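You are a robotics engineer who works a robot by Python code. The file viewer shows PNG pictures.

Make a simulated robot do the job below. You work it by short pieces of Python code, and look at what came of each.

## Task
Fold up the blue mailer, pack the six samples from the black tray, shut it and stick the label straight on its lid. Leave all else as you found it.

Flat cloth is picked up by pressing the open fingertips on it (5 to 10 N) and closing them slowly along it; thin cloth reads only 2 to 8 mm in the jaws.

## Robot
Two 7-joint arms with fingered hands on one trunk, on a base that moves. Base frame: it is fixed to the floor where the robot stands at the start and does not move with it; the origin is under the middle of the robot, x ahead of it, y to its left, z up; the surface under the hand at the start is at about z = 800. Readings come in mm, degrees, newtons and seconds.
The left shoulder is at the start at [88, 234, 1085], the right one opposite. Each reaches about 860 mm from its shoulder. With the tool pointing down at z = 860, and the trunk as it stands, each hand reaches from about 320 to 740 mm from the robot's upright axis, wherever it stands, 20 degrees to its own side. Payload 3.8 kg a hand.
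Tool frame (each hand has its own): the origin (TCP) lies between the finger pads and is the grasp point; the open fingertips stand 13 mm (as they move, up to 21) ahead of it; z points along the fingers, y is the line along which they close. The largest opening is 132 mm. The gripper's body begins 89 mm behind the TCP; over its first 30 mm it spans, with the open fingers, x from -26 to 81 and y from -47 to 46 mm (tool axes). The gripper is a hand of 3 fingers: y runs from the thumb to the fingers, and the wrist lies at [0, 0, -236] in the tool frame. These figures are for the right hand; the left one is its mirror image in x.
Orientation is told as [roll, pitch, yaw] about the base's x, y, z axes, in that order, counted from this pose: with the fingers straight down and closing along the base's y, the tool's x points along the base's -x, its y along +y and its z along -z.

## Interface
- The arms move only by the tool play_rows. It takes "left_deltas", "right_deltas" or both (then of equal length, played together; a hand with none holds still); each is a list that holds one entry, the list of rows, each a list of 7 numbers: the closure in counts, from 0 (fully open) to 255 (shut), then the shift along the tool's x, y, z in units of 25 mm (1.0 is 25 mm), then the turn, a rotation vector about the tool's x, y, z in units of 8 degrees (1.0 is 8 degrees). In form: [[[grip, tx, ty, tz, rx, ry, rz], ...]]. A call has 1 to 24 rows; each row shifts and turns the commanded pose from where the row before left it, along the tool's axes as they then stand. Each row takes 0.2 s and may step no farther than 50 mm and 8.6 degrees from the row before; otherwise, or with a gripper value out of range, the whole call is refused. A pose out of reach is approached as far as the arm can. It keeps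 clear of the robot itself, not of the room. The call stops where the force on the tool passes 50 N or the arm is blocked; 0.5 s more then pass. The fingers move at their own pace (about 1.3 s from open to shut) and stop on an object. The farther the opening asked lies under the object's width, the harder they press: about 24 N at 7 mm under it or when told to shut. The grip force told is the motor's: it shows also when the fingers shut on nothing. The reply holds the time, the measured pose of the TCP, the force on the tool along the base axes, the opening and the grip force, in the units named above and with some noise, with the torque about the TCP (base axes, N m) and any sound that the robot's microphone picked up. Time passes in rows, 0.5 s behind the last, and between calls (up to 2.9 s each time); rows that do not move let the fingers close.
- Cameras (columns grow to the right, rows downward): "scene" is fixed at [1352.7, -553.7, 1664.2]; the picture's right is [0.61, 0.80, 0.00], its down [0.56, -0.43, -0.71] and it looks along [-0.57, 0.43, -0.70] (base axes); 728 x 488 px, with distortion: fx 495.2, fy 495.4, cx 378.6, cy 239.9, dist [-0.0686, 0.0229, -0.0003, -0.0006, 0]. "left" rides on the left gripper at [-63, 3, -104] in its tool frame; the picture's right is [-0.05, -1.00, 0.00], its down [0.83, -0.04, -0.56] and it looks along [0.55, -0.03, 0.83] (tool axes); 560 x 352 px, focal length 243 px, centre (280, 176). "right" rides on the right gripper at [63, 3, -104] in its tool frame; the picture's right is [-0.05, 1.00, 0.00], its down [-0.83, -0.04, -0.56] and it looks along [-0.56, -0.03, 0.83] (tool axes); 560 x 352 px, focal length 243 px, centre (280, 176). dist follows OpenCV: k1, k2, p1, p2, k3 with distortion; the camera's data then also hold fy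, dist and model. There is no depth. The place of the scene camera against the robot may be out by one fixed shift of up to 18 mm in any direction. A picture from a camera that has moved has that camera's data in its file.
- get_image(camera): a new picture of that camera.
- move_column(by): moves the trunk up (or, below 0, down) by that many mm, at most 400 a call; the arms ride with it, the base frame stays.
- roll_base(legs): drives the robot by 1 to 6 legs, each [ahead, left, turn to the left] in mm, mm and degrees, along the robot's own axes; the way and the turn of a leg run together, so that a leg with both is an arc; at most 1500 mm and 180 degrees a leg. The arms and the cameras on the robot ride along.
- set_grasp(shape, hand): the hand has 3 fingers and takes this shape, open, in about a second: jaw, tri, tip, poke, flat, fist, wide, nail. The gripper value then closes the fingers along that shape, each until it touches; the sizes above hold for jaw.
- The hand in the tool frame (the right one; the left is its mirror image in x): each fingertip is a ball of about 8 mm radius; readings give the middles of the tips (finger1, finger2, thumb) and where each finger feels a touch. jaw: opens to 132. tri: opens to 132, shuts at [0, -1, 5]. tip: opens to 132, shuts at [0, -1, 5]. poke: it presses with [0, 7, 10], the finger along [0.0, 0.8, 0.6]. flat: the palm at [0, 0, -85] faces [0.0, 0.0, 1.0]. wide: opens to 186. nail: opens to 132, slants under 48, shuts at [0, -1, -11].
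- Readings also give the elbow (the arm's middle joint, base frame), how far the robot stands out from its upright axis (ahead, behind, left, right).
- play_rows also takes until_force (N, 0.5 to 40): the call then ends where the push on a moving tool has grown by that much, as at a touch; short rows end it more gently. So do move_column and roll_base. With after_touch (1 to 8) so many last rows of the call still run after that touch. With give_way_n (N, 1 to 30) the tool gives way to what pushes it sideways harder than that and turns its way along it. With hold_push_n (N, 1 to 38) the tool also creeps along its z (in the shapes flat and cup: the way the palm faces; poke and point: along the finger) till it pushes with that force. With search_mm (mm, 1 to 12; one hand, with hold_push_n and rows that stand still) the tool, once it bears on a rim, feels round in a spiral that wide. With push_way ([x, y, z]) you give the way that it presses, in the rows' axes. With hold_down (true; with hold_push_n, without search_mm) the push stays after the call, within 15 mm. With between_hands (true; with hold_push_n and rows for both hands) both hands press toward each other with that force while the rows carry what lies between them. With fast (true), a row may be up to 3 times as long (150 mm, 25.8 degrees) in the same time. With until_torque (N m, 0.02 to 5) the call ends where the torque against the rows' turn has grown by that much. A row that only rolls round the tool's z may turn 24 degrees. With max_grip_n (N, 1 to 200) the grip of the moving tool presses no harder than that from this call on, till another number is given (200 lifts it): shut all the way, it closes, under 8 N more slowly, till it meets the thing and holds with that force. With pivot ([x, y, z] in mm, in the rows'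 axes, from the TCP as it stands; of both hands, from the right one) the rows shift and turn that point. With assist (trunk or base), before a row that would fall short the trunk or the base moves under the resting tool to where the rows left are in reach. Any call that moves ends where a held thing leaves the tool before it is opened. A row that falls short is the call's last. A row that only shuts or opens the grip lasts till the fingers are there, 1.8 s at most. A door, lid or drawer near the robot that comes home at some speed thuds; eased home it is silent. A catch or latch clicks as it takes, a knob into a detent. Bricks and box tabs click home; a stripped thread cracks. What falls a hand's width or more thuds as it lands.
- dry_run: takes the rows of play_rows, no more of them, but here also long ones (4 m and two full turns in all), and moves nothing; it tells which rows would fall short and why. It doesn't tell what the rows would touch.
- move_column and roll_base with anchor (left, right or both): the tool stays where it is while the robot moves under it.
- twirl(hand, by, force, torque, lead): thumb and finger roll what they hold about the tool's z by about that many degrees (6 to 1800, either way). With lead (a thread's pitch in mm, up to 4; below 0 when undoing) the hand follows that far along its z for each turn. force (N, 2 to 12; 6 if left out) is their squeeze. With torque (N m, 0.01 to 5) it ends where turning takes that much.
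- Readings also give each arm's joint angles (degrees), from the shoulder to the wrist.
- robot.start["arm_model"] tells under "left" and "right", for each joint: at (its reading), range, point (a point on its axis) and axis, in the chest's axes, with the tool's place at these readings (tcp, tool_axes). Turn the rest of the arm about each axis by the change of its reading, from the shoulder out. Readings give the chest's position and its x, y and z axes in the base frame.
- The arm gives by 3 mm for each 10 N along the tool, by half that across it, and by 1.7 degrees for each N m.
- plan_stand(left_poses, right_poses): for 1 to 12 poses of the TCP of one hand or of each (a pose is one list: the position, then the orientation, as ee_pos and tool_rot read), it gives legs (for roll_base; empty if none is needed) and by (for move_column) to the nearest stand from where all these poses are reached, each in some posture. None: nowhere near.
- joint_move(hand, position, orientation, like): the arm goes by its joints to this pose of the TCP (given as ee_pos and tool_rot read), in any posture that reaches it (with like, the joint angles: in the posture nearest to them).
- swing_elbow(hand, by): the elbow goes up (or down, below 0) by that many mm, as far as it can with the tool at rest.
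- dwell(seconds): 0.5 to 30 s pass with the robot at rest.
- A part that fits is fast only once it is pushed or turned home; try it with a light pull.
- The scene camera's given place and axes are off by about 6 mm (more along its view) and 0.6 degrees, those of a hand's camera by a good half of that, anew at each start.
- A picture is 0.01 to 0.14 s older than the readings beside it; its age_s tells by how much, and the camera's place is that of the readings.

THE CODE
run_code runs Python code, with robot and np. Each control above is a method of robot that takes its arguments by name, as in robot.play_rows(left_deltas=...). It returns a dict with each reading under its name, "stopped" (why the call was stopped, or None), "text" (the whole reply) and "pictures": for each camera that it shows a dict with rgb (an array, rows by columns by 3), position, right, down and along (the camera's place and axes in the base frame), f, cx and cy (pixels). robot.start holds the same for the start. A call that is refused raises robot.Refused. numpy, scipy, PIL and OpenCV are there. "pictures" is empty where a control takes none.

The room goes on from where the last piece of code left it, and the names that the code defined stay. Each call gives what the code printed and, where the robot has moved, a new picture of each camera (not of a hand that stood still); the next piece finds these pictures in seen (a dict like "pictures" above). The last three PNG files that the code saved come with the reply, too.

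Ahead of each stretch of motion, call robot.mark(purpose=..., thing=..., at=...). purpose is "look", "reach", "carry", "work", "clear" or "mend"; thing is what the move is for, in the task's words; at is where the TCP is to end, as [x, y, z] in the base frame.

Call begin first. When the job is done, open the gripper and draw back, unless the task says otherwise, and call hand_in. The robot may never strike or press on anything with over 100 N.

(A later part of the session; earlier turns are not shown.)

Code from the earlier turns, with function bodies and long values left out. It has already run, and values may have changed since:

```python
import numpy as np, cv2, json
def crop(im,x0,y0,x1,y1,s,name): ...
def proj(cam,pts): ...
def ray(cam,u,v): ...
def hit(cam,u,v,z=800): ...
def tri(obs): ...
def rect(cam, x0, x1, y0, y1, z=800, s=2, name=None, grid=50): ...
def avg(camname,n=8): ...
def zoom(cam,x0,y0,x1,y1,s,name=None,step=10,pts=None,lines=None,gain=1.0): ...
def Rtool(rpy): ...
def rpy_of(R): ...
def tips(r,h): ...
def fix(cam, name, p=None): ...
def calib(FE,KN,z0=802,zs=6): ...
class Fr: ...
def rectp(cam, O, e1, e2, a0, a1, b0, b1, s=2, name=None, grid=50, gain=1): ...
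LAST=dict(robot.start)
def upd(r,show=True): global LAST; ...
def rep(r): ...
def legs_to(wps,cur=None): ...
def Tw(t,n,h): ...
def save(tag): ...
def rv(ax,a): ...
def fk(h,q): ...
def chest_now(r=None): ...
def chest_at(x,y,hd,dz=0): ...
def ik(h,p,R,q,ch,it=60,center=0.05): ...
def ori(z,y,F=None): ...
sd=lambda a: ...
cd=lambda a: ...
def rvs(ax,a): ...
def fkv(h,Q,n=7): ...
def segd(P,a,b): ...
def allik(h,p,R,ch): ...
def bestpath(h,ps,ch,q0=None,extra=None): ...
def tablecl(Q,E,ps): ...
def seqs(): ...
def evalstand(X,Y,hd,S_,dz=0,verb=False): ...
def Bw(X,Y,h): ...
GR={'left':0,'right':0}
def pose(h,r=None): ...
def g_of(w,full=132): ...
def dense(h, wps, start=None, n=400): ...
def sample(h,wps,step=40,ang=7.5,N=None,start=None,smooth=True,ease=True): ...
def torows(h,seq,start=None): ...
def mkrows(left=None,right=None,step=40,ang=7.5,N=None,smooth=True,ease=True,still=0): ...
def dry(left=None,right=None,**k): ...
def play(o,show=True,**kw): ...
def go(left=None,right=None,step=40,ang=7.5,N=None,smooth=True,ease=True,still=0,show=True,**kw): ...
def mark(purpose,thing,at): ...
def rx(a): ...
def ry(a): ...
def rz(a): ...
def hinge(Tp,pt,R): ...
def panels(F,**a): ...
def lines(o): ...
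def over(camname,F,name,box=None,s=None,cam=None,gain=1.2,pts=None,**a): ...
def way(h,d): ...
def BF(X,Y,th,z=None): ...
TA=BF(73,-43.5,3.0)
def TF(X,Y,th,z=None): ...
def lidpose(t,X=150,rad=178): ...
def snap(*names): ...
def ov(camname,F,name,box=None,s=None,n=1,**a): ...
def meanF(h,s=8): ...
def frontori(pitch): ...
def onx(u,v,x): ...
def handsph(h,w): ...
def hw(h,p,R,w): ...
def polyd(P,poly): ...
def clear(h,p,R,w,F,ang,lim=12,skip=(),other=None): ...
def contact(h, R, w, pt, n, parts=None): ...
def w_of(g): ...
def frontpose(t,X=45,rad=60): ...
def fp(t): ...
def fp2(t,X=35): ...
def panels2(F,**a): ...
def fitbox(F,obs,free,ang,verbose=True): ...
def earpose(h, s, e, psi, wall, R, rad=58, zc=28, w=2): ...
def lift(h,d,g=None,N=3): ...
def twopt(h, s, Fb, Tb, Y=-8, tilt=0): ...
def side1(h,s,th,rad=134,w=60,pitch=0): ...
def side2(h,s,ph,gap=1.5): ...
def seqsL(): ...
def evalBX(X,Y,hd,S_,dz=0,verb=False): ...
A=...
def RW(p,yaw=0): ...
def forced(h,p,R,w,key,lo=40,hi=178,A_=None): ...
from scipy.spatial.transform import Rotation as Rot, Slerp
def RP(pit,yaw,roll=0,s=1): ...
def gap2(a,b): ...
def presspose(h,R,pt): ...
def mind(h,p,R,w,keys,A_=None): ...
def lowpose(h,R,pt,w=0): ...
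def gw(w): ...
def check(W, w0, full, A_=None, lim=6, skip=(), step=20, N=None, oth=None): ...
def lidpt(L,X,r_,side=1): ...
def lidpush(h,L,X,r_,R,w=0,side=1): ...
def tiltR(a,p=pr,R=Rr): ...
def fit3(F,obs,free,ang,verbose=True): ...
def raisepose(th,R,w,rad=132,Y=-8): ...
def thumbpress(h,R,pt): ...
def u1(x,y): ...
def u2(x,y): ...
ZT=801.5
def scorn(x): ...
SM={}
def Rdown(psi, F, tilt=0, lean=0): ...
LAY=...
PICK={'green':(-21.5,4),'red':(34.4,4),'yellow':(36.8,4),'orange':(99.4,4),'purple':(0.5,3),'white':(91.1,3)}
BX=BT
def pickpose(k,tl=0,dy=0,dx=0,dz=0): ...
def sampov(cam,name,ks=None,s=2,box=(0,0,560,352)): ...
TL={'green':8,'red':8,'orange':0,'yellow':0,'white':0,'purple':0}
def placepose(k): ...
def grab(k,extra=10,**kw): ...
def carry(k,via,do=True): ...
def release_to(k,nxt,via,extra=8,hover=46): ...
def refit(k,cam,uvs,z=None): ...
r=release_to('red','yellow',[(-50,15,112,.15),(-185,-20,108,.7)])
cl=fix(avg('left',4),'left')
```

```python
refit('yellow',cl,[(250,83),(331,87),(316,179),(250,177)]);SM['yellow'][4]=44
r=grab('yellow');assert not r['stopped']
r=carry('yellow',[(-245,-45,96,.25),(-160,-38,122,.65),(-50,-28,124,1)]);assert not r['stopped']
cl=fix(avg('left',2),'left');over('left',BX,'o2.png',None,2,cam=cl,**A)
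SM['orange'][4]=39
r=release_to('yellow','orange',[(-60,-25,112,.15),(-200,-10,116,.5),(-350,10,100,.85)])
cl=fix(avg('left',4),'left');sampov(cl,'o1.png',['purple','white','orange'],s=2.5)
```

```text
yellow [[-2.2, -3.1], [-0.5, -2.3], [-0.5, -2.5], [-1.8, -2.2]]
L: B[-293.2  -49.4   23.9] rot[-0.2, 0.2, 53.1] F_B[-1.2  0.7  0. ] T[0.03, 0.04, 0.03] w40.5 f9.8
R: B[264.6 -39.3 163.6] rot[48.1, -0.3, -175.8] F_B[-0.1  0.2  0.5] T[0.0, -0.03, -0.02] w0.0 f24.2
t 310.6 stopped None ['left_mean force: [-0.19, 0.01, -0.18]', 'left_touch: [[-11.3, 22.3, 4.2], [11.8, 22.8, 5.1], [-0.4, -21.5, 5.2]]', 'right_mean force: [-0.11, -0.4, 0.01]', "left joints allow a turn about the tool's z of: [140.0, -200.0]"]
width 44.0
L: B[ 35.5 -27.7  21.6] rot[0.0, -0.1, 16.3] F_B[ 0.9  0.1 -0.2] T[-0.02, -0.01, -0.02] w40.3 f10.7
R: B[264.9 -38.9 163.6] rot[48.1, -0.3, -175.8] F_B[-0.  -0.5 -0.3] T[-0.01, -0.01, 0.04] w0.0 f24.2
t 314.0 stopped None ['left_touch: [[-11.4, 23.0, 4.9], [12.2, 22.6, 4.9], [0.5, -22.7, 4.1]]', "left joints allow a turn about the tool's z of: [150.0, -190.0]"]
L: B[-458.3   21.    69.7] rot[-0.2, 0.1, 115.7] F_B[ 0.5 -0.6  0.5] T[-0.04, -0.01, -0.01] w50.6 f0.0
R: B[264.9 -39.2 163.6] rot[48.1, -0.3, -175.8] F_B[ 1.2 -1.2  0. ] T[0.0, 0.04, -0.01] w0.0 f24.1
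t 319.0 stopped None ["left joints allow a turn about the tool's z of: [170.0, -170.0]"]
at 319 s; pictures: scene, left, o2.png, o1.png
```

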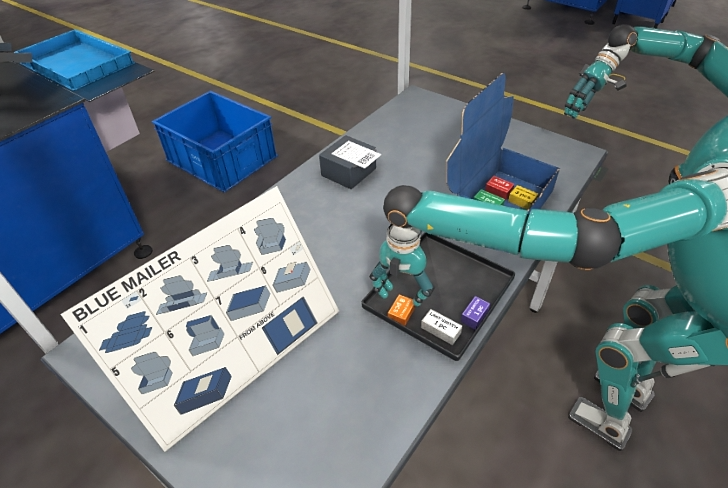

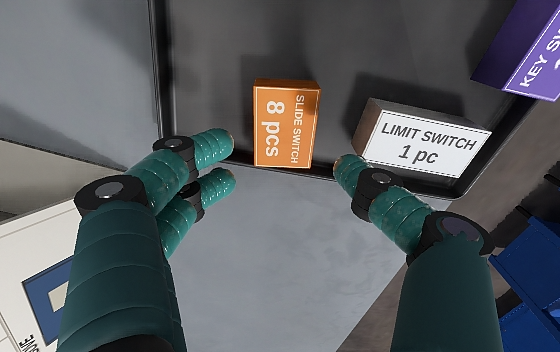

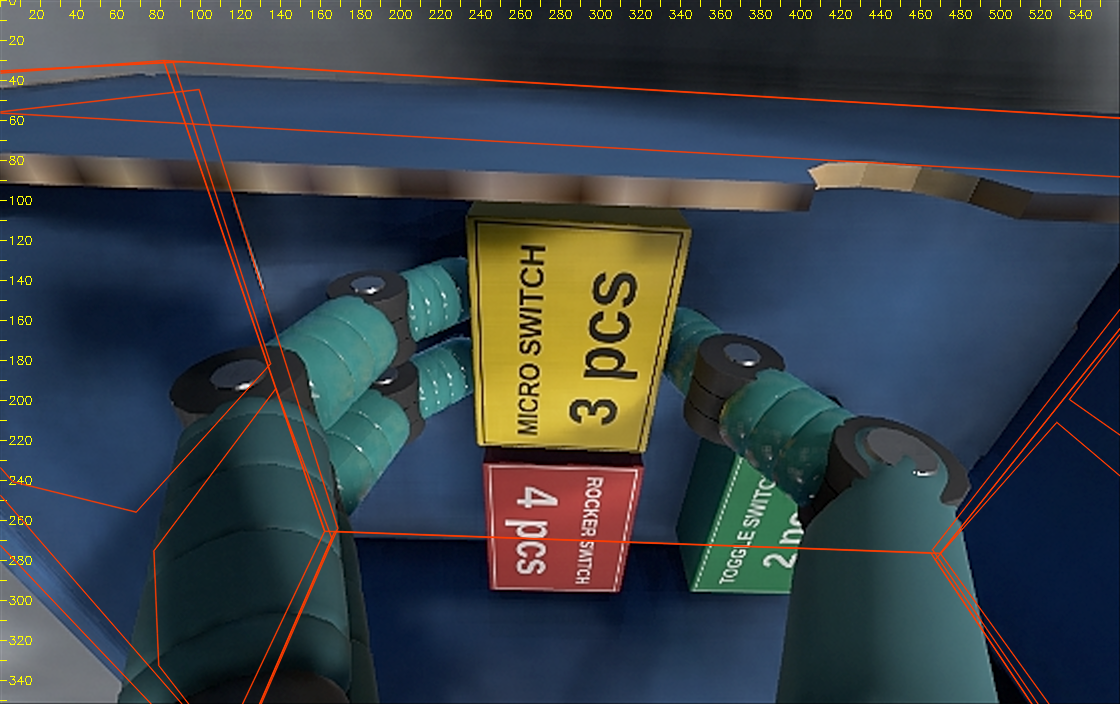

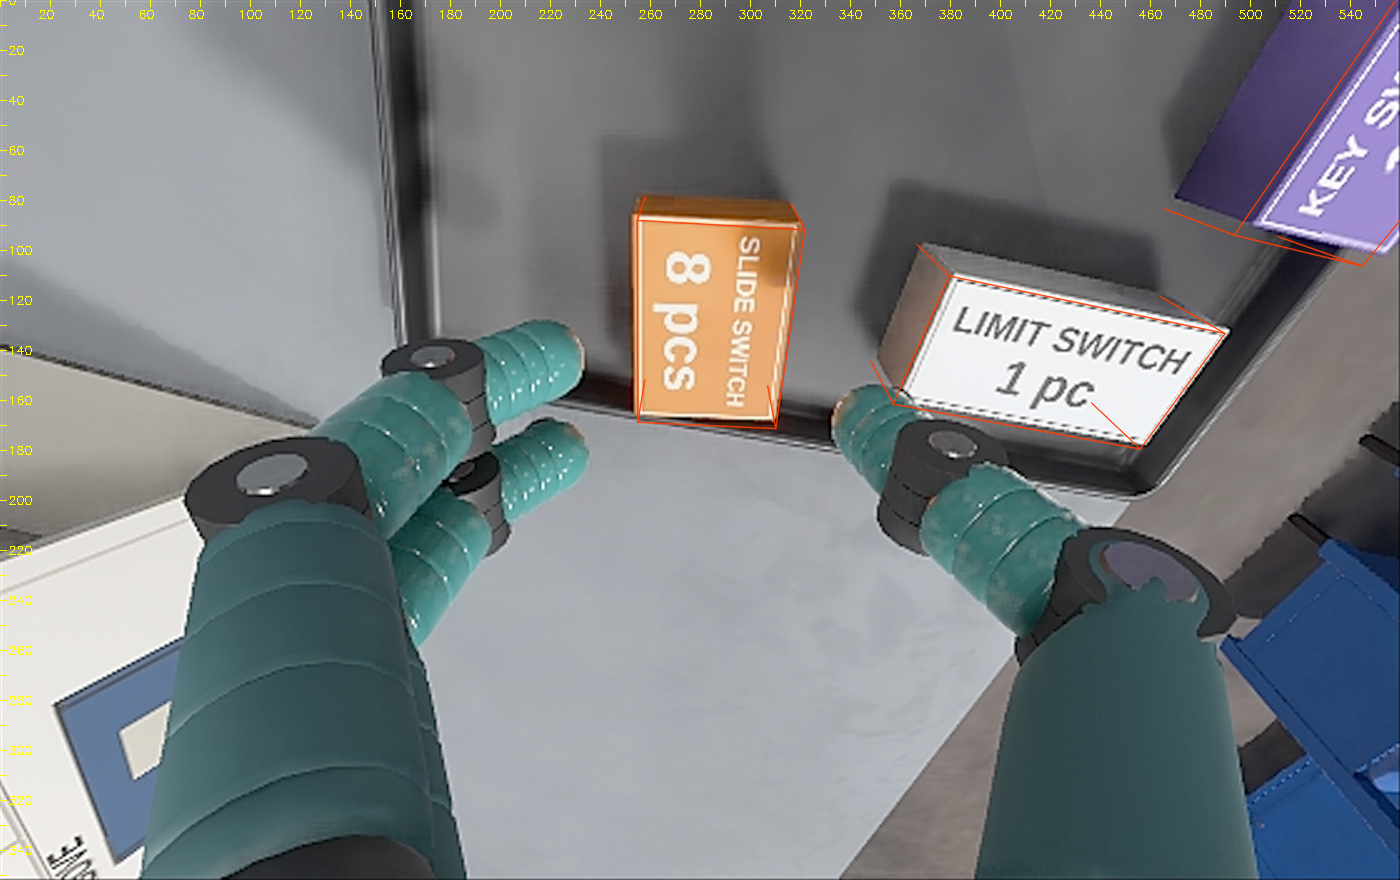

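```python
refit('orange',cl,[(253,85),(320,89),(310,169),(254,166)])
refit('white',cl,[(382,109),(492,132),(457,178),(358,161)])
r=grab('orange');assert not r['stopped']
r=carry('orange',[(-390,8,90,.2),(-210,-18,122,.65),(-100,-30,122,.95)]);assert not r['stopped']
cl=fix(avg('left',2),'left');over('left',BX,'o2.png',None,2,cam=cl,**A)
SM['white'][3]=74
r=release_to('orange','white',[(-105,-35,112,.15),(-215,-45,116,.5),(-350,-60,100,.85)])
cl=fix(avg('left',4),'left');sampov(cl,'o1.png',['purple','white'],s=2.5)
```

```text
orange [[1.5, 1.2], [1.3, 1.5], [1.8, 0.6], [2.1, 1.0]]
white [[1.0, -1.1], [1.0, -0.8], [1.3, 0.0], [0.5, -0.5]]
L: B[-456.9   25.    23. ] rot[0.1, -0.3, 115.7] F_B[ 0.  -0.3 -0.3] T[0.01, 0.01, -0.01] w36.3 f9.6
R: B[264.9 -39.  163.5] rot[48.1, -0.3, -175.8] F_B[-0.7  0.6  0.1] T[0.02, 0.03, -0.03] w0.0 f24.2
t 321.3 stopped None ['left_mean force: [0.04, -0.16, 0.14]', 'left_touch: [[-11.3, 19.7, 4.9], [12.3, 20.3, 5.3], [0.3, -20.0, 4.3]]', 'right_mean force: [0.32, -0.34, -0.39]', "left joints allow a turn about the tool's z of: [170.0, -170.0]"]
width 39.0
L: B[-32.8 -30.5  20.2] rot[-0.1, -0.1, 16.4] F_B[-0.5  0.   0. ] T[0.0, 0.0, 0.0] w36.4 f9.9
R: B[264.9 -39.  163.7] rot[48.1, -0.3, -175.8] F_B[ 0.  -0.3  0.2] T[-0.02, -0.02, 0.01] w0.0 f23.7
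t 325.5 stopped None ['left_touch: [[-10.8, 19.9, 5.5], [12.5, 19.5, 5.4], [-0.2, -19.6, 3.6]]', "left joints allow a turn about the tool's z of: [150.0, -190.0]"]
L: B[-449.3  -70.    69.5] rot[0.3, 0.1, 107.7] F_B[-0.1  0.9  0.3] T[-0.01, -0.01, 0.0] w84.1 f0.1
R: B[264.9 -39.  163.6] rot[48.1, -0.3, -175.8] F_B[-0.3 -0.5 -0.3] T[0.01, -0.01, -0.01] w0.0 f23.9
t 330.4 stopped None ["left joints allow a turn about the tool's z of: [160.0, -180.0]"]
at 330 s; pictures: scene, left, o2.png, o1.png
```

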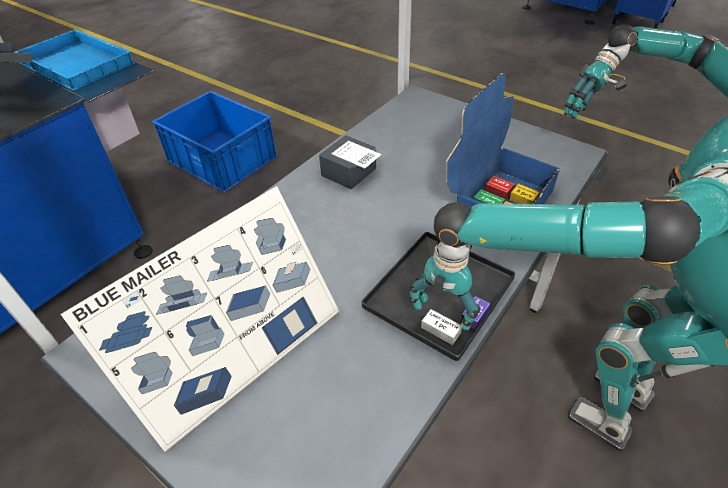

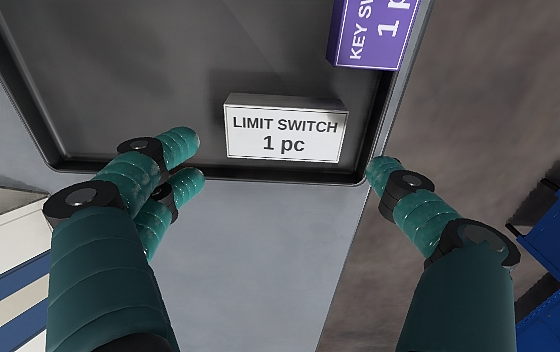

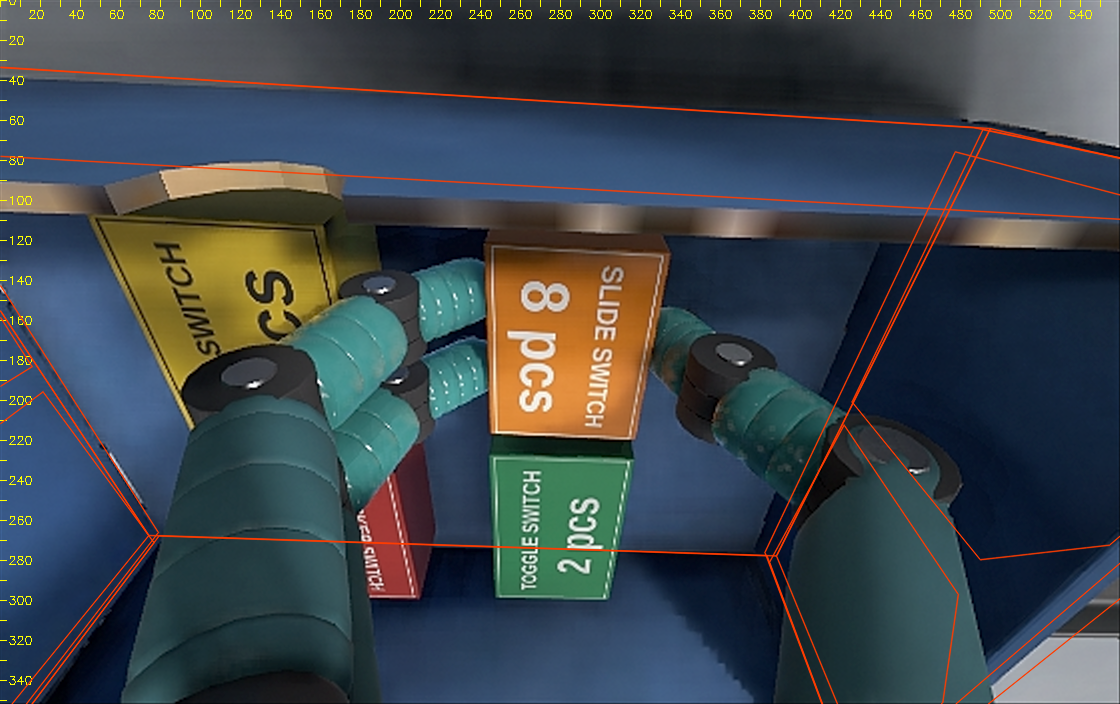

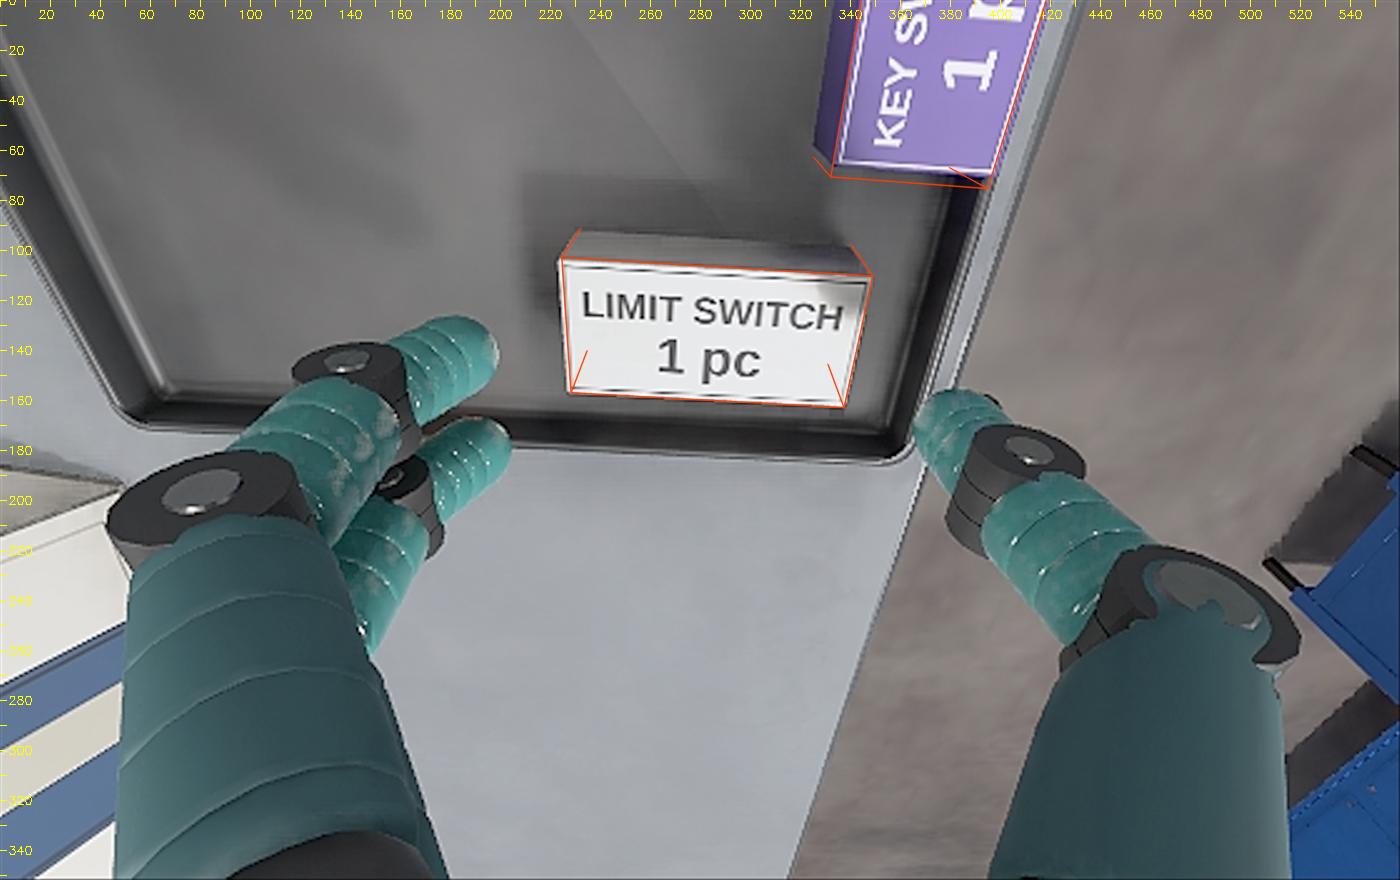

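```python
refit('white',cl,[(223,102),(349,110),(338,163),(227,157)])
refit('purple',cl,[(333,66),(397,71)])
LAY.update(white=(80.5,2,90,3),purple=(-76,2,90,3))
r=grab('white',extra=9);assert not r['stopped']
W=carry('white',[(-390,-60,90,.3),(-200,-25,124,.8),(-20,-2,124,1)],False)
r=carry('white',[(-390,-60,90,.3),(-200,-25,124,.8),(-20,-2,124,1)]);assert not r['stopped']
cl=fix(avg('left',2),'left');over('left',BX,'o2.png',None,2,cam=cl,**A)
SM['purple'][3]=58
r=release_to('white','purple',[(-10,-10,116,.08),(-160,-45,118,.5),(-290,-85,100,.85)],extra=6)
cl=fix(avg('left',4),'left');sampov(cl,'o1.png',['purple'],s=2.5)
```

```text
white [[0.4, 0.9], [0.2, 0.0], [-0.0, -0.4], [-0.1, 0.8]]
purple [[2.3, -0.0], [2.2, -0.4]]
L: B[-444.3  -67.9   22.5] rot[0.0, -0.1, 107.6] F_B[-0.6  0.6 -0.2] T[0.0, 0.01, 0.01] w69.5 f10.0
R: B[264.9 -39.  163.6] rot[48.1, -0.3, -175.8] F_B[ 0.5 -0.   0.2] T[0.0, -0.02, 0.0] w0.0 f23.7
t 332.7 stopped None ['left_mean force: [-0.08, 0.06, 0.04]', 'left_touch: [[-11.3, 36.0, 5.2], [11.8, 36.3, 5.4], [0.0, -39.6, 4.3]]', 'right_mean force: [-0.09, -0.31, 0.11]', "left joints allow a turn about the tool's z of: [160.0, -180.0]"]
width 74.0
0 [([-444.0, -68.0, 39.0], 62)] [] 
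1 [([-440.0, -67.0, 66.0], 62)] [] 
2 [([-409.0, -63.0, 84.0], 62)] [] 
3 [([-376.0, -58.0, 94.0], 62)] [] 
4 [([-346.0, -52.0, 103.0], 62)] [] 
5 [([-314.0, -46.0, 110.0], 62)] [] 
6 [([-281.0, -40.0, 117.0], 62)] [] 
7 [([-249.0, -33.0, 121.0], 62)] [] 
8 [([-216.0, -28.0, 124.0], 62)] [] 
9 [([-183.0, -22.0, 124.0], 62)] [] 
10 [([-151.0, -18.0, 124.0], 62)] [] 
11 [([-118.0, -13.0, 124.0], 62)] [] 
12 [([-85.0, -8.0, 124.0], 62)] [] 
13 [([-52.0, -5.0, 124.0], 62)] [] 
14 [([-20.0, -2.0, 124.0], 62)] [] 
15 [([18.0, 0.0, 122.0], 62)] [] 
16 [([54.0, 2.0, 116.0], 62)] [] 
17 [([74.0, 2.0, 105.0], 62)] [] 
18 [([81.0, 2.0, 71.0], 62)] [] 
19 [([81.0, 2.0, 38.0], 62)] [] 
20 [([81.0, 2.0, 23.0], 62)] [] 
L: B[80.   0.2 22.9] rot[-0.2, 0.0, 106.1] F_B[ 0.1 -1.6  4.8] T[0.03, 0.0, 0.05] w68.4 f10.7
R: B[264.7 -39.5 163.9] rot[48.1, -0.3, -175.8] F_B[-0.   0.2 -0.8] T[0.02, -0.03, 0.03] w0.0 f24.4
t 337.4 stopped None ['left_touch: [[-11.7, 35.2, 5.6], [11.8, 36.7, 4.8], [0.4, -38.9, 3.1]]', "left joints allow a turn about the tool's z of: [240.0, -100.0]"]
L: B[-375.9 -107.9   66.6] rot[0.1, 0.4, 17.1] F_B[ 0.4 -1.   0. ] T[-0.01, 0.0, 0.0] w70.4 f0.2
R: B[265.1 -39.1 163.6] rot[48.1, -0.3, -175.8] F_B[-0.7  0.6 -0.6] T[-0.04, 0.0, 0.0] w0.0 f24.1
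t 343.2 stopped None ["left joints allow a turn about the tool's z of: [90.0, -280.0]"]
at 343 s; pictures: scene, left, o2.png, o1.png
```

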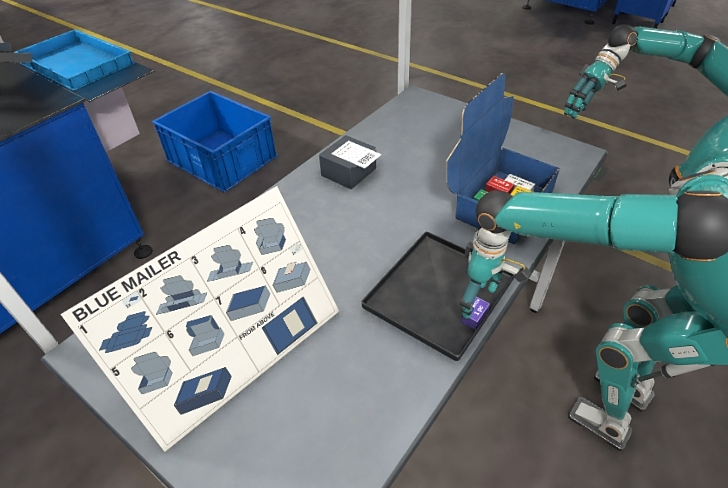

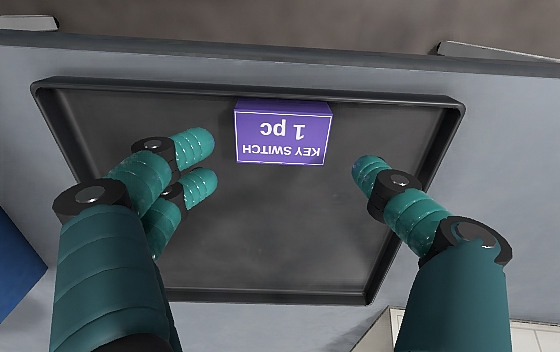

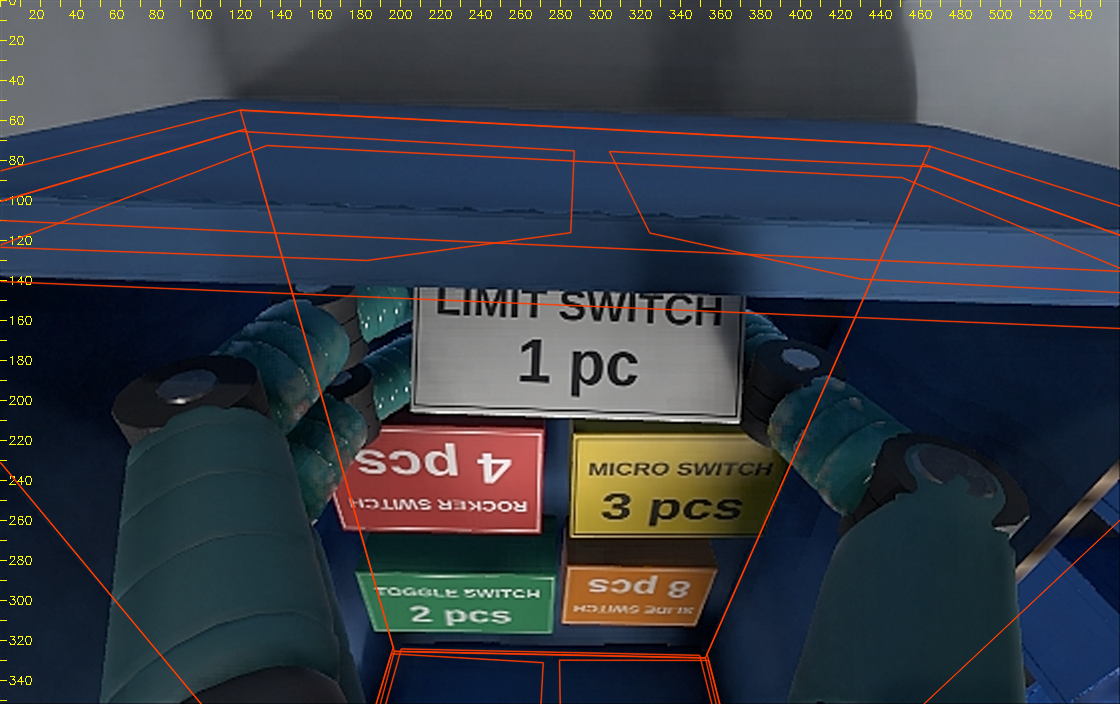

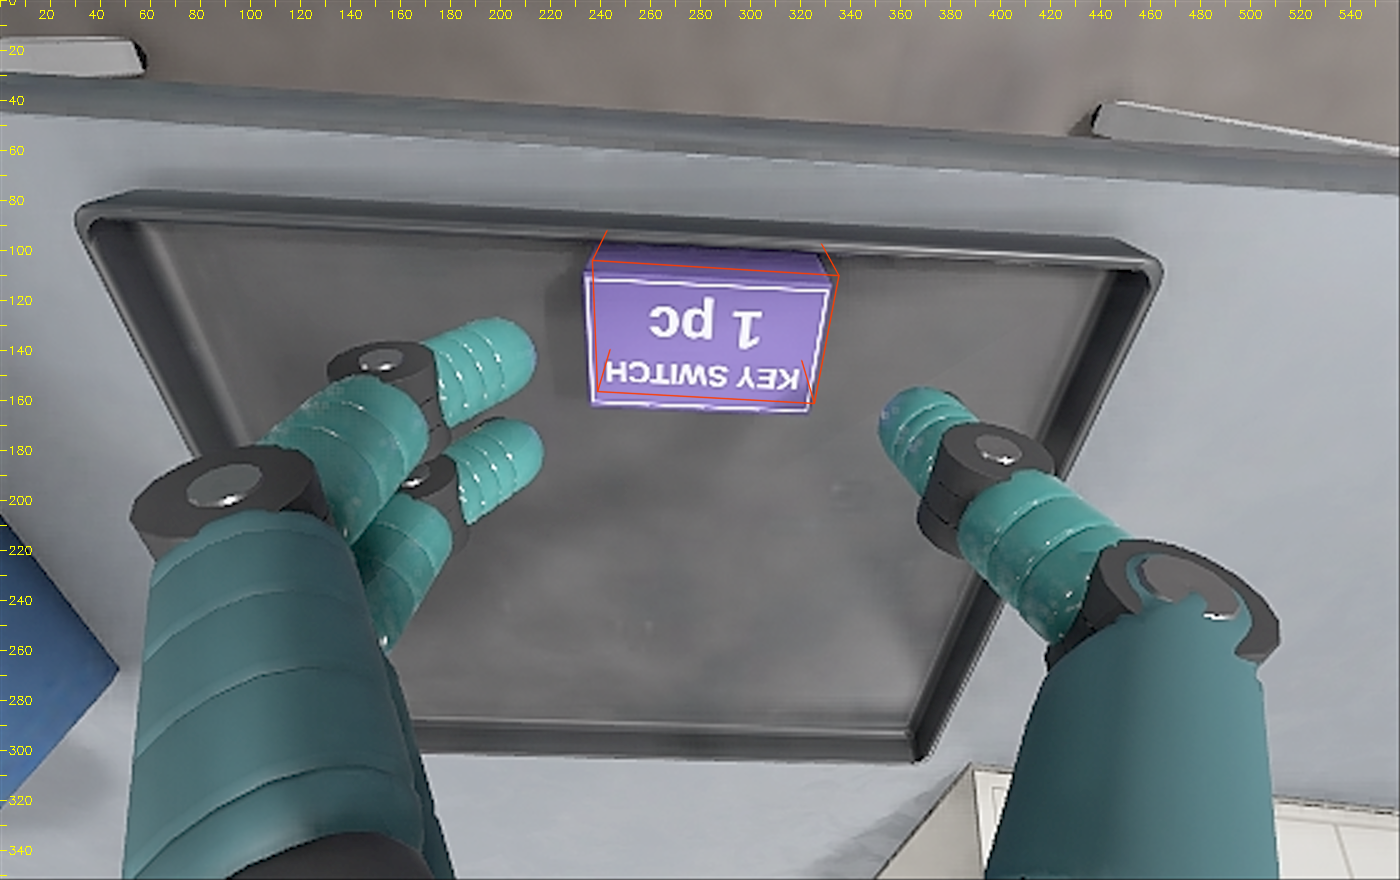

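```python
refit('purple',cl,[(234,108),(333,113),(323,166),(236,163)])
LAY.update(purple=(-74.5,3,90,3))
r=grab('purple',extra=11,dx=0.8);assert not r['stopped']
r=carry('purple',[(-330,-90,90,.25),(-200,-40,124,.7),(-125,-8,122,.97)]);assert not r['stopped']
cl=fix(avg('left',2),'left');over('left',BX,'o2.png',None,2,cam=cl,**A)
w=SM['purple'][3];mark('clear','purple sample',pose('left')[0]+[0,0,110])
r=robot.play_rows(left_deltas=[[[g_of(w+7),0,0,0,0,0,0]]]);GR['left']=g_of(w+7);upd(r,True)
```

```text
purple [[1.7, 2.5], [1.1, 1.9], [1.1, 3.9], [2.1, 5.2]]
L: B[-372.6 -104.1   22. ] rot[-0.1, -0.4, 16.7] F_B[-0.2 -0.1  0.3] T[0.0, 0.03, 0.0] w53.8 f10.1
R: B[264.9 -39.  163.5] rot[48.1, -0.3, -175.8] F_B[-0.5 -0.4 -0.1] T[-0.03, -0.02, 0.01] w0.0 f24.0
t 345.8 stopped None ['left_mean force: [-0.05, -0.22, -0.14]', 'left_touch: [[-12.1, 29.6, 5.4], [11.0, 28.2, 4.3], [-0.1, -28.7, 4.5]]', 'right_mean force: [0.07, -0.06, -0.12]', "left joints allow a turn about the tool's z of: [90.0, -260.0]"]
width 58.0
L: B[-74.6   3.2  23.2] rot[0.1, 0.0, 106.2] F_B[-0.3  0.2  1.6] T[0.03, -0.06, 0.0] w50.8 f10.2
R: B[264.9 -39.2 163.7] rot[48.1, -0.3, -175.8] F_B[ 0.2  0.  -0.2] T[-0.02, 0.03, -0.01] w0.0 f23.9
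t 349.8 stopped None ['left_touch: [[-11.7, 28.5, 5.2], [10.8, 27.7, 4.7], [0.1, -29.3, 4.1]]', "left joints allow a turn about the tool's z of: [230.0, -110.0]"]
L: B[-72.6   4.4  22.6] rot[0.1, 0.1, 106.6] F_B[ 0.1 -0.3 -0.5] T[0.01, -0.01, 0.0] w64.0 f0.1
R: B[264.9 -39.  163.6] rot[48.1, -0.3, -175.8] F_B[-0.4  0.4 -0.1] T[0.01, 0.04, 0.0] w0.0 f24.3
t 351.0 stopped None ['left_mean force: [-0.03, -0.32, 0.41]', 'right_mean force: [0.17, -0.17, 0.13]', "left joints allow a turn about the tool's z of: [230.0, -110.0]"]
at 351 s; pictures: scene, left, o2.png
```

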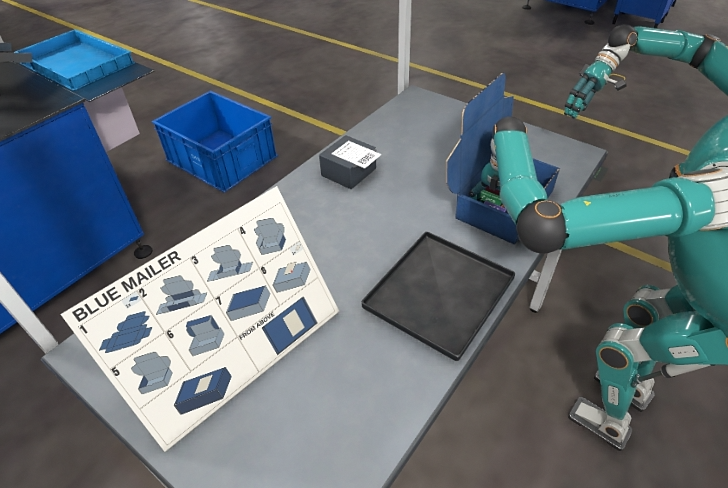

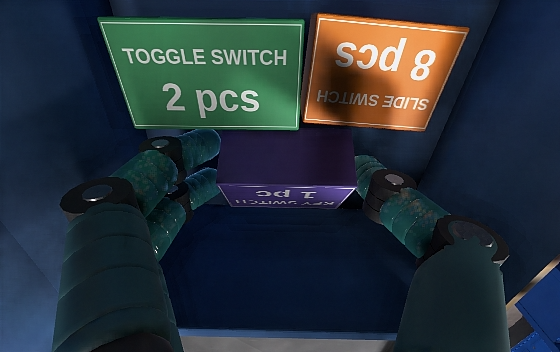

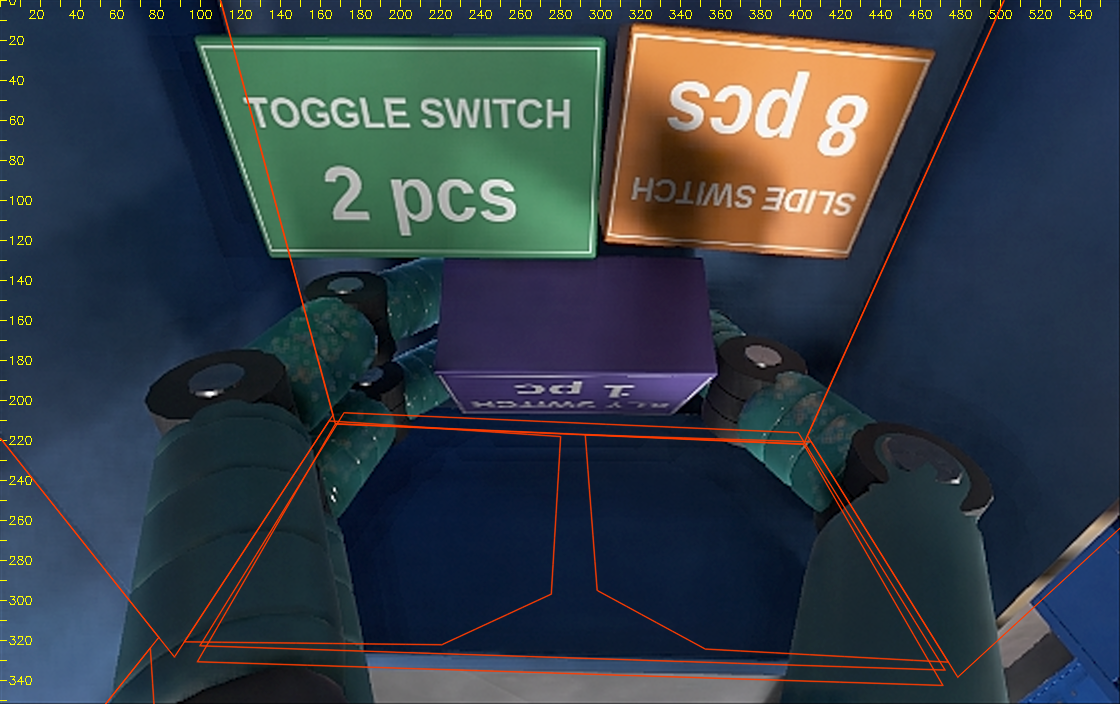

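```python
cl=fix(avg('left',4),'left');zoom(cl,180,90,400,240,6,'o1.png',gain=1.8)
def edge3(cam,a,b,L):
    da,db=ray(cam,*a),ray(cam,*b);Y=BX.v([0,1,0])
    M=np.c_[da,-db];t=np.linalg.lstsq(M,Y*L,rcond=None)[0];return BX.l(cam['position']+t[0]*da),BX.l(cam['position']+t[1]*db)
for a,b in[((218,184),(356,186)),((222,130),(352,131)),((232,207),(337,208))]: print(edge3(cl,a,b,55.5))
for uv in[(135,129),(298,130),(303,122),(424,130)]: print(BX.l(hit(cl,*uv,BX.o[2]+25.5)))
print(BX.l(tips(LAST,'left')))
```

```text
(array([-66.9,  33. ,  45.3]), array([-65.2, -22.4,  44. ]))
(array([-51.6,  34. ,  27.4]), array([-49. , -21.4,  26.3]))
(array([-94.7,  31.9,  27. ]), array([-93. , -23.5,  25.5]))
[-54.3  72.   25.5]
[-50.3   1.6  25.5]
[-46.6  -0.1  25.5]
[-46.9 -52.4  25.5]
[[-61.3  44.6  17.9]
 [-84.8  44.7  17.6]
 [-72.5 -36.8  18.9]]
at 351 s; pictures: o1.png
```

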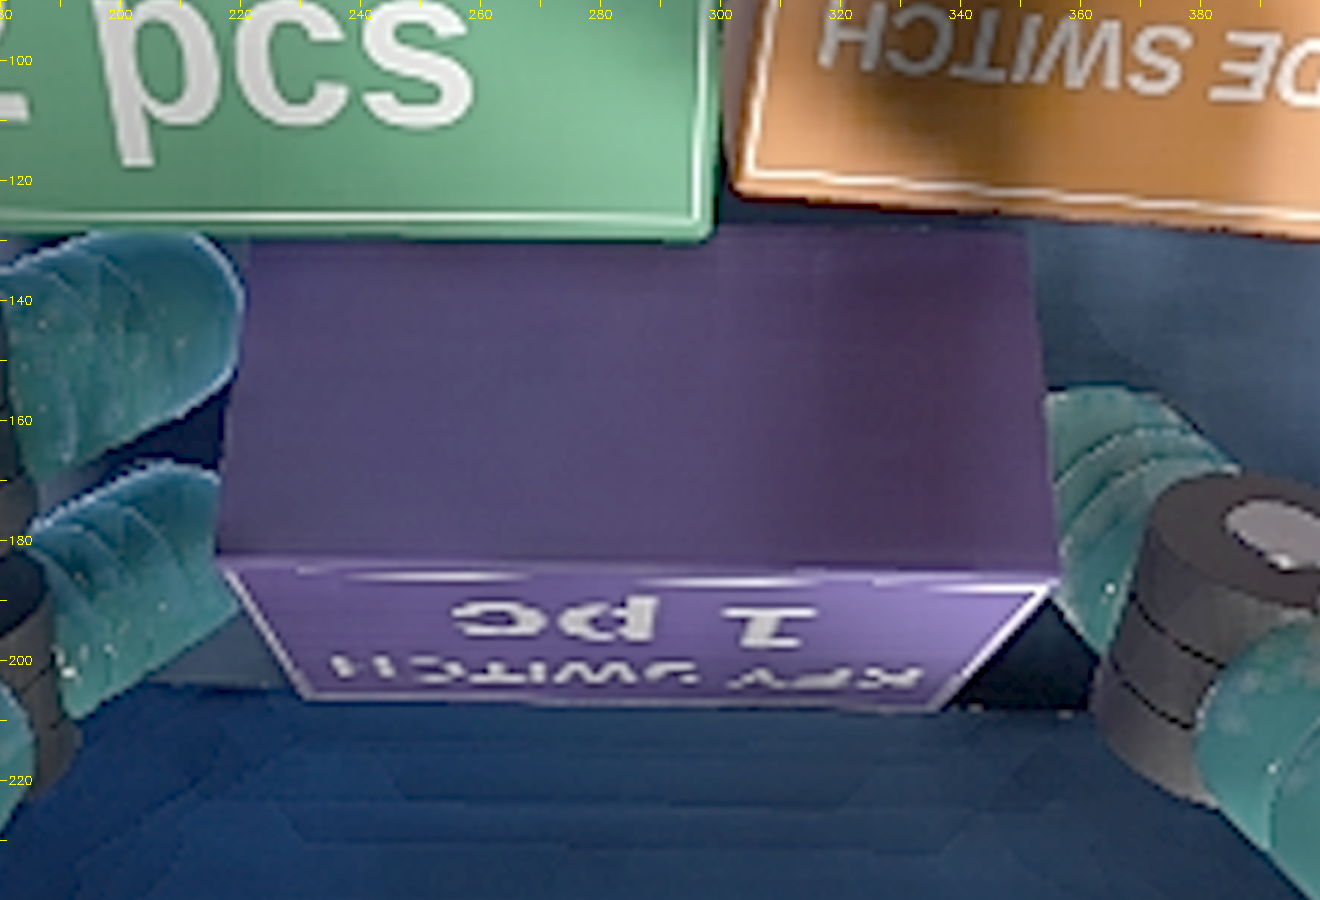

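```python
p,R=pose('left');mark('mend','purple sample',p+BX.v([-9,0,0]))
r=robot.play_rows(left_deltas=[[[g_of(46),0,0,0,0,0,0]]],max_grip_n=8);GR['left']=g_of(46);upd(r,False);print(r['left_gripper_width'])
p,R=pose('left')
r=go(left=[(p+BX.v([-9.5,0,0.5]),R,GR['left'])],N=3,ease=False,show=False);print(r['stopped'])
r=robot.play_rows(left_deltas=[[[g_of(66),0,0,0,0,0,0]]]);GR['left']=g_of(66);upd(r,True)
cl=fix(avg('left',2),'left');over('left',BX,'o2.png',None,2,cam=cl,**A)
```

```text
53.9
None
L: B[-83.7   4.9  22.5] rot[0.1, 0.1, 106.6] F_B[0.2 0.6 0.8] T[-0.02, -0.01, -0.07] w65.0 f0.1
R: B[264.9 -39.  163.6] rot[48.1, -0.3, -175.8] F_B[-0.2 -0.   0.4] T[0.0, 0.0, 0.0] w0.0 f24.4
t 354.6 stopped None ['left_mean force: [-0.15, -0.01, 0.03]', 'right_mean force: [0.05, 0.16, -0.09]', "left joints allow a turn about the tool's z of: [230.0, -110.0]"]
at 355 s; pictures: scene, left, o2.png
```

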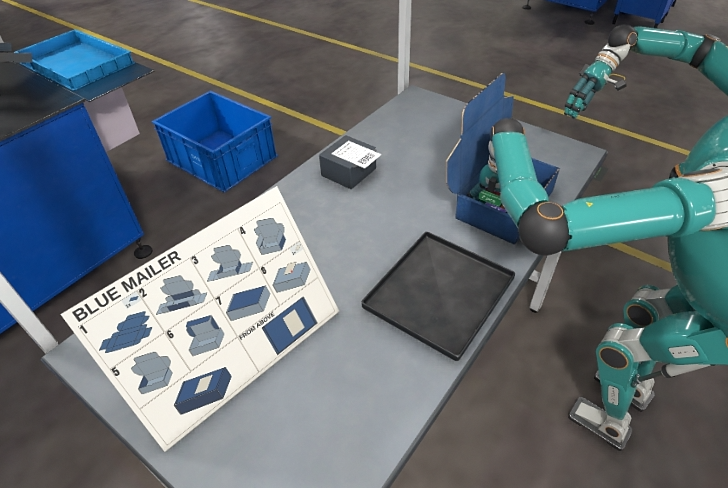

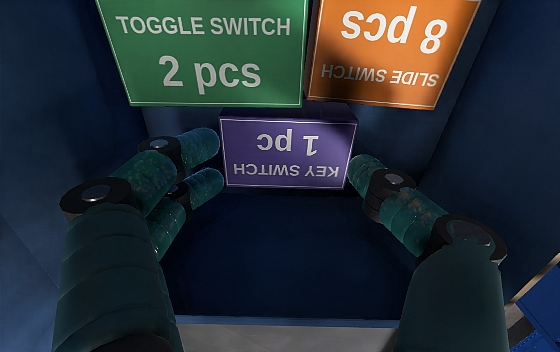

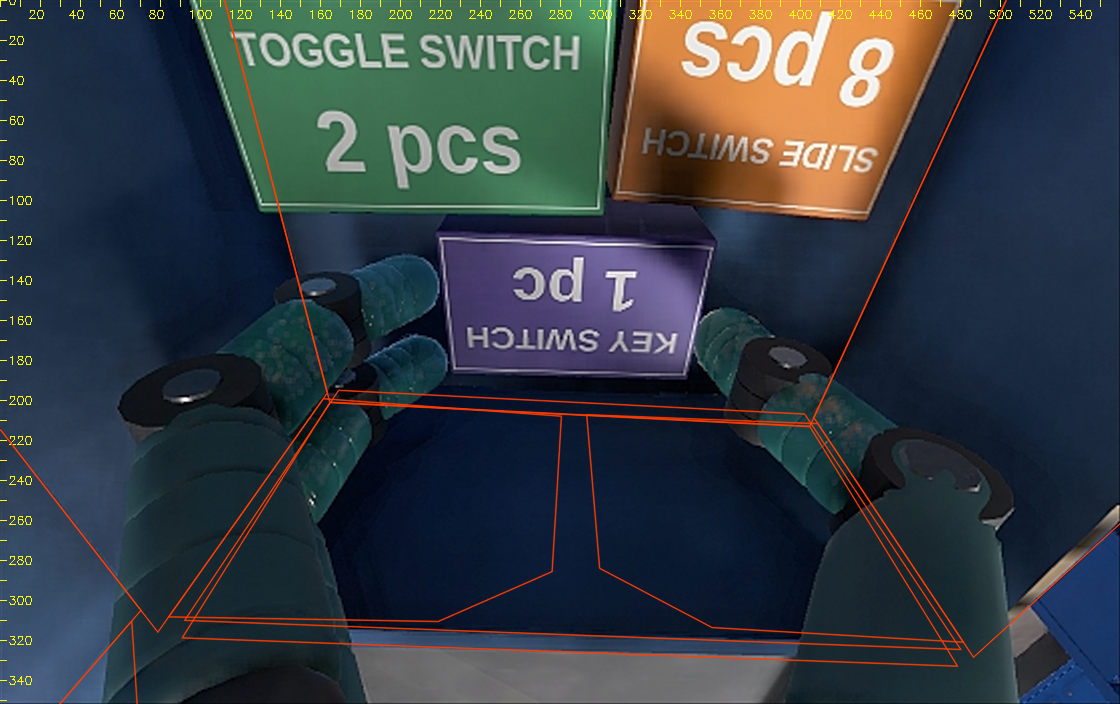

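```python
A.update(back=88.5,front=89,lid=-5.5,tuck=0)
def lidfr(be):
    H=np.array([0,81+76*cd(A['back']),-1.5+76*sd(A['back'])]);return H,np.array([0,-cd(be),sd(be)]),np.array([0,-sd(be),-cd(be)])
def Aof(be,tuck=0,dust=0): return {**A,'lid':180-A['back']-be,'tuck':tuck,'dustL':dust,'dustR':dust}
def tuckpose(be,ps,ph,X=-25,r_=46,g=255):
    H,u,n=lidfr(be);c=H+[X,0,0]+159*u+r_*(cd(ps)*u+sd(ps)*n)
    R=ori(-(cd(ph)*u+sd(ph)*n),sd(ph)*u-cd(ph)*n,BX);return BX.w(c)-4.6*R[:,2],R,g
def dustpose(s,be,ps,lam,pit,d=47,S=108,g=255):
    H,u,n=lidfr(be);X=np.array([s,0,0.]);ed=lambda a:cd(a)*X+sd(a)*n;ph=ps+lam
    c=H+S*u+114*X+d*ed(ps);R=ori(-(cd(pit)*ed(ph)+sd(pit)*u),sd(ph)*X-cd(ph)*n,BX);return BX.w(c)-4.6*R[:,2],R,g
seqA=[(97,0,22),(95,15,38),(92,40,55),(90,70,74),(90,100,91),(90,130,106)]
seqB=[(94,0,20,28),(93,20,16,30),(92,45,6,32),(90,70,-5,35),(86,95,-15,38),(70,95,-16,46),(55,95,-17,54),(42,95,-18,61)]
S_={'A':('left',[tuckpose(*q)[:2] for q in seqA]),'BL':('left',[dustpose(-1,*q)[:2] for q in seqB]),'BR':('right',[dustpose(1,*q)[:2] for q in seqB])}
for q in seqA: p,R,_=tuckpose(*q);print(q,BX.l(p),BX.l(p-236*R[:,2]),clear('left',p,R,3,BX,Aof(q[0],q[1]),8))
for q in seqB: p,R,_=dustpose(-1,*q);print(q,BX.l(p),BX.l(p-236*R[:,2]),clear('left',p,R,3,BX,Aof(q[0],72,q[1]),14,other=('right',)+dustpose(1,*q)[:2]+(3,)))
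print(BX.l(np.r_[LAST['robot x, y, heading'][:2],0]))
for X,Y,hd in[(151,-515,83),(60,-520,90),(0,-520,90),(0,-560,90),(0,-600,90),(30,-560,90)]:
    for dz in(0,90): evalBX(X,Y,hd,S_,dz)
```

```text
(97, 0, 22) [-25.  106.8 282.4] [-25.   45.7 510.3] ['tuck:th0:-0']
(95, 15, 38) [-25.   86.4 282. ] [-25.  -42.2 480. ] ['tuck:th0:-0']
(92, 40, 55) [-25.   56.5 272.4] [ -25.  -131.9  414.4] ['tuck:f10:-0']
(90, 70, 74) [-25.   35.3 250.5] [ -25.  -191.5  315.5] ['tuck:th0:0']
(90, 100, 91) [-25.   33.1 225.4] [ -25.  -202.9  221.3] ['tuck:th0:0']
(90, 130, 106) [-25.   43.3 202.6] [ -25.  -183.5  137.6] ['tuck:f10:-1']
(94, 0, 20, 28) [-164.8   89.3  184.5] [-360.6   25.9  300. ] ['dustL:f20:-2']
(93, 20, 16, 30) [-161.4   70.4  185.6] [-326.7  -43.4  309.7] ['dustL:f20:-2']
(92, 45, 6, 32) [-149.7   50.6  186.1] [-275.6 -100.5  316.5] ['dustL:f20:-0']
(90, 70, -5, 35) [-131.7   35.4  185.1] [-213.4 -139.8  320.5] ['dustL:f10:-0']
(86, 95, -15, 38) [-110.5   25.   181.5] [-142.8 -167.8  313.7] ['dustL:f10:-2']
(70, 95, -16, 46) [-110.5   -2.   162. ] [-141.8 -211.3  266.5] ['dustL:f10:-2']
(55, 95, -17, 54) [-110.5  -21.6  137.6] [-139.3 -242.3  216.2] ['dustL:f10:-3']
(42, 95, -18, 61) [-110.4  -33.   113. ] [-136.1 -261.   168.3] ['tuck:th5:14', 'dustL:f10:-3']
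[ 150.6 -515.2 -801.3]
(151, -515, 83, 0) TA [ -79. -530.] {'A': -6, 'BL': -11, 'BR': 5}
(151, -515, 83, 90) TA [ -79. -530.] {'A': -4, 'BL': -3, 'BR': 13}
(60, -520, 90, 0) TA [-170. -535.] {'A': 7, 'BL': -7, 'BR': 3}
(60, -520, 90, 90) TA [-170. -535.] {'A': 9, 'BL': 1, 'BR': 10}
(0, -520, 90, 0) TA [-230. -535.] {'A': 6, 'BL': -3, 'BR': -3}
(0, -520, 90, 90) TA [-230. -535.] {'A': 10, 'BL': 4, 'BR': 4}
(0, -560, 90, 0) TA [-230. -575.] {'A': 16, 'BL': 4, 'BR': 4}
(0, -560, 90, 90) TA [-230. -575.] {'A': 19, 'BL': 11, 'BR': 11}
(0, -600, 90, 0) TA [-230. -615.] {'A': -99, 'BL': 11, 'BR': 11}
(0, -600, 90, 90) TA [-230. -615.] {'A': 24, 'BL': 17, 'BR': 17}
(30, -560, 90, 0) TA [-200. -575.] {'A': 17, 'BL': 2, 'BR': 6}
(30, -560, 90, 90) TA [-200. -575.] {'A': 18, 'BL': 9, 'BR': 13}
at 355 s; pictures: none, as the robot has not moved
```

```python
p,R=pose('left');g=GR['left']
mark('reach','tuck flap of the blue mailer',tuckpose(97,0,22)[0])
R2=ori([0,sd(14),-cd(14)],[0,1,0],BX)
r=go(left=[(p+[0,0,45],R,g),(p+BX.v([8,-2,100]),R,g),(BX.w([-50,15,215]),R2,g_of(40))],step=38,show=False);print(r['stopped'])
r=robot.move_column(by=80,anchor='both');upd(r,True);print(r['chest position'],r['chest axes'],r['trunk travel left (down, up)'])
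print(chest_at(*LAST['robot x, y, heading'],80))
```

```text
None
L: B[-50.2  13.  214.7] rot[14.0, -0.1, 106.4] F_B[-0.4  0.7  0.7] T[0.01, 0.0, 0.01] w40.2 f0.0
R: B[264.7 -39.1 163.3] rot[48.1, -0.2, -175.8] F_B[-0.2 -0.7  0.1] T[-0.01, 0.02, 0.0] w0.0 f23.8
t 358.6 stopped None []
[1209.3, 585.7, 1160.2] [[-0.9574, -0.1586, -0.2414], [0.1635, -0.9865, 0.0], [-0.2382, -0.0395, 0.9704]] [-455.0, 27.0]
(array([1174. ,  583.6, 1154.3]), array([[-0.9,  0.2, -0.4],
       [-0.1, -1. , -0.1],
       [-0.5,  0. ,  0.9]]))
at 359 s; pictures: scene, left
```

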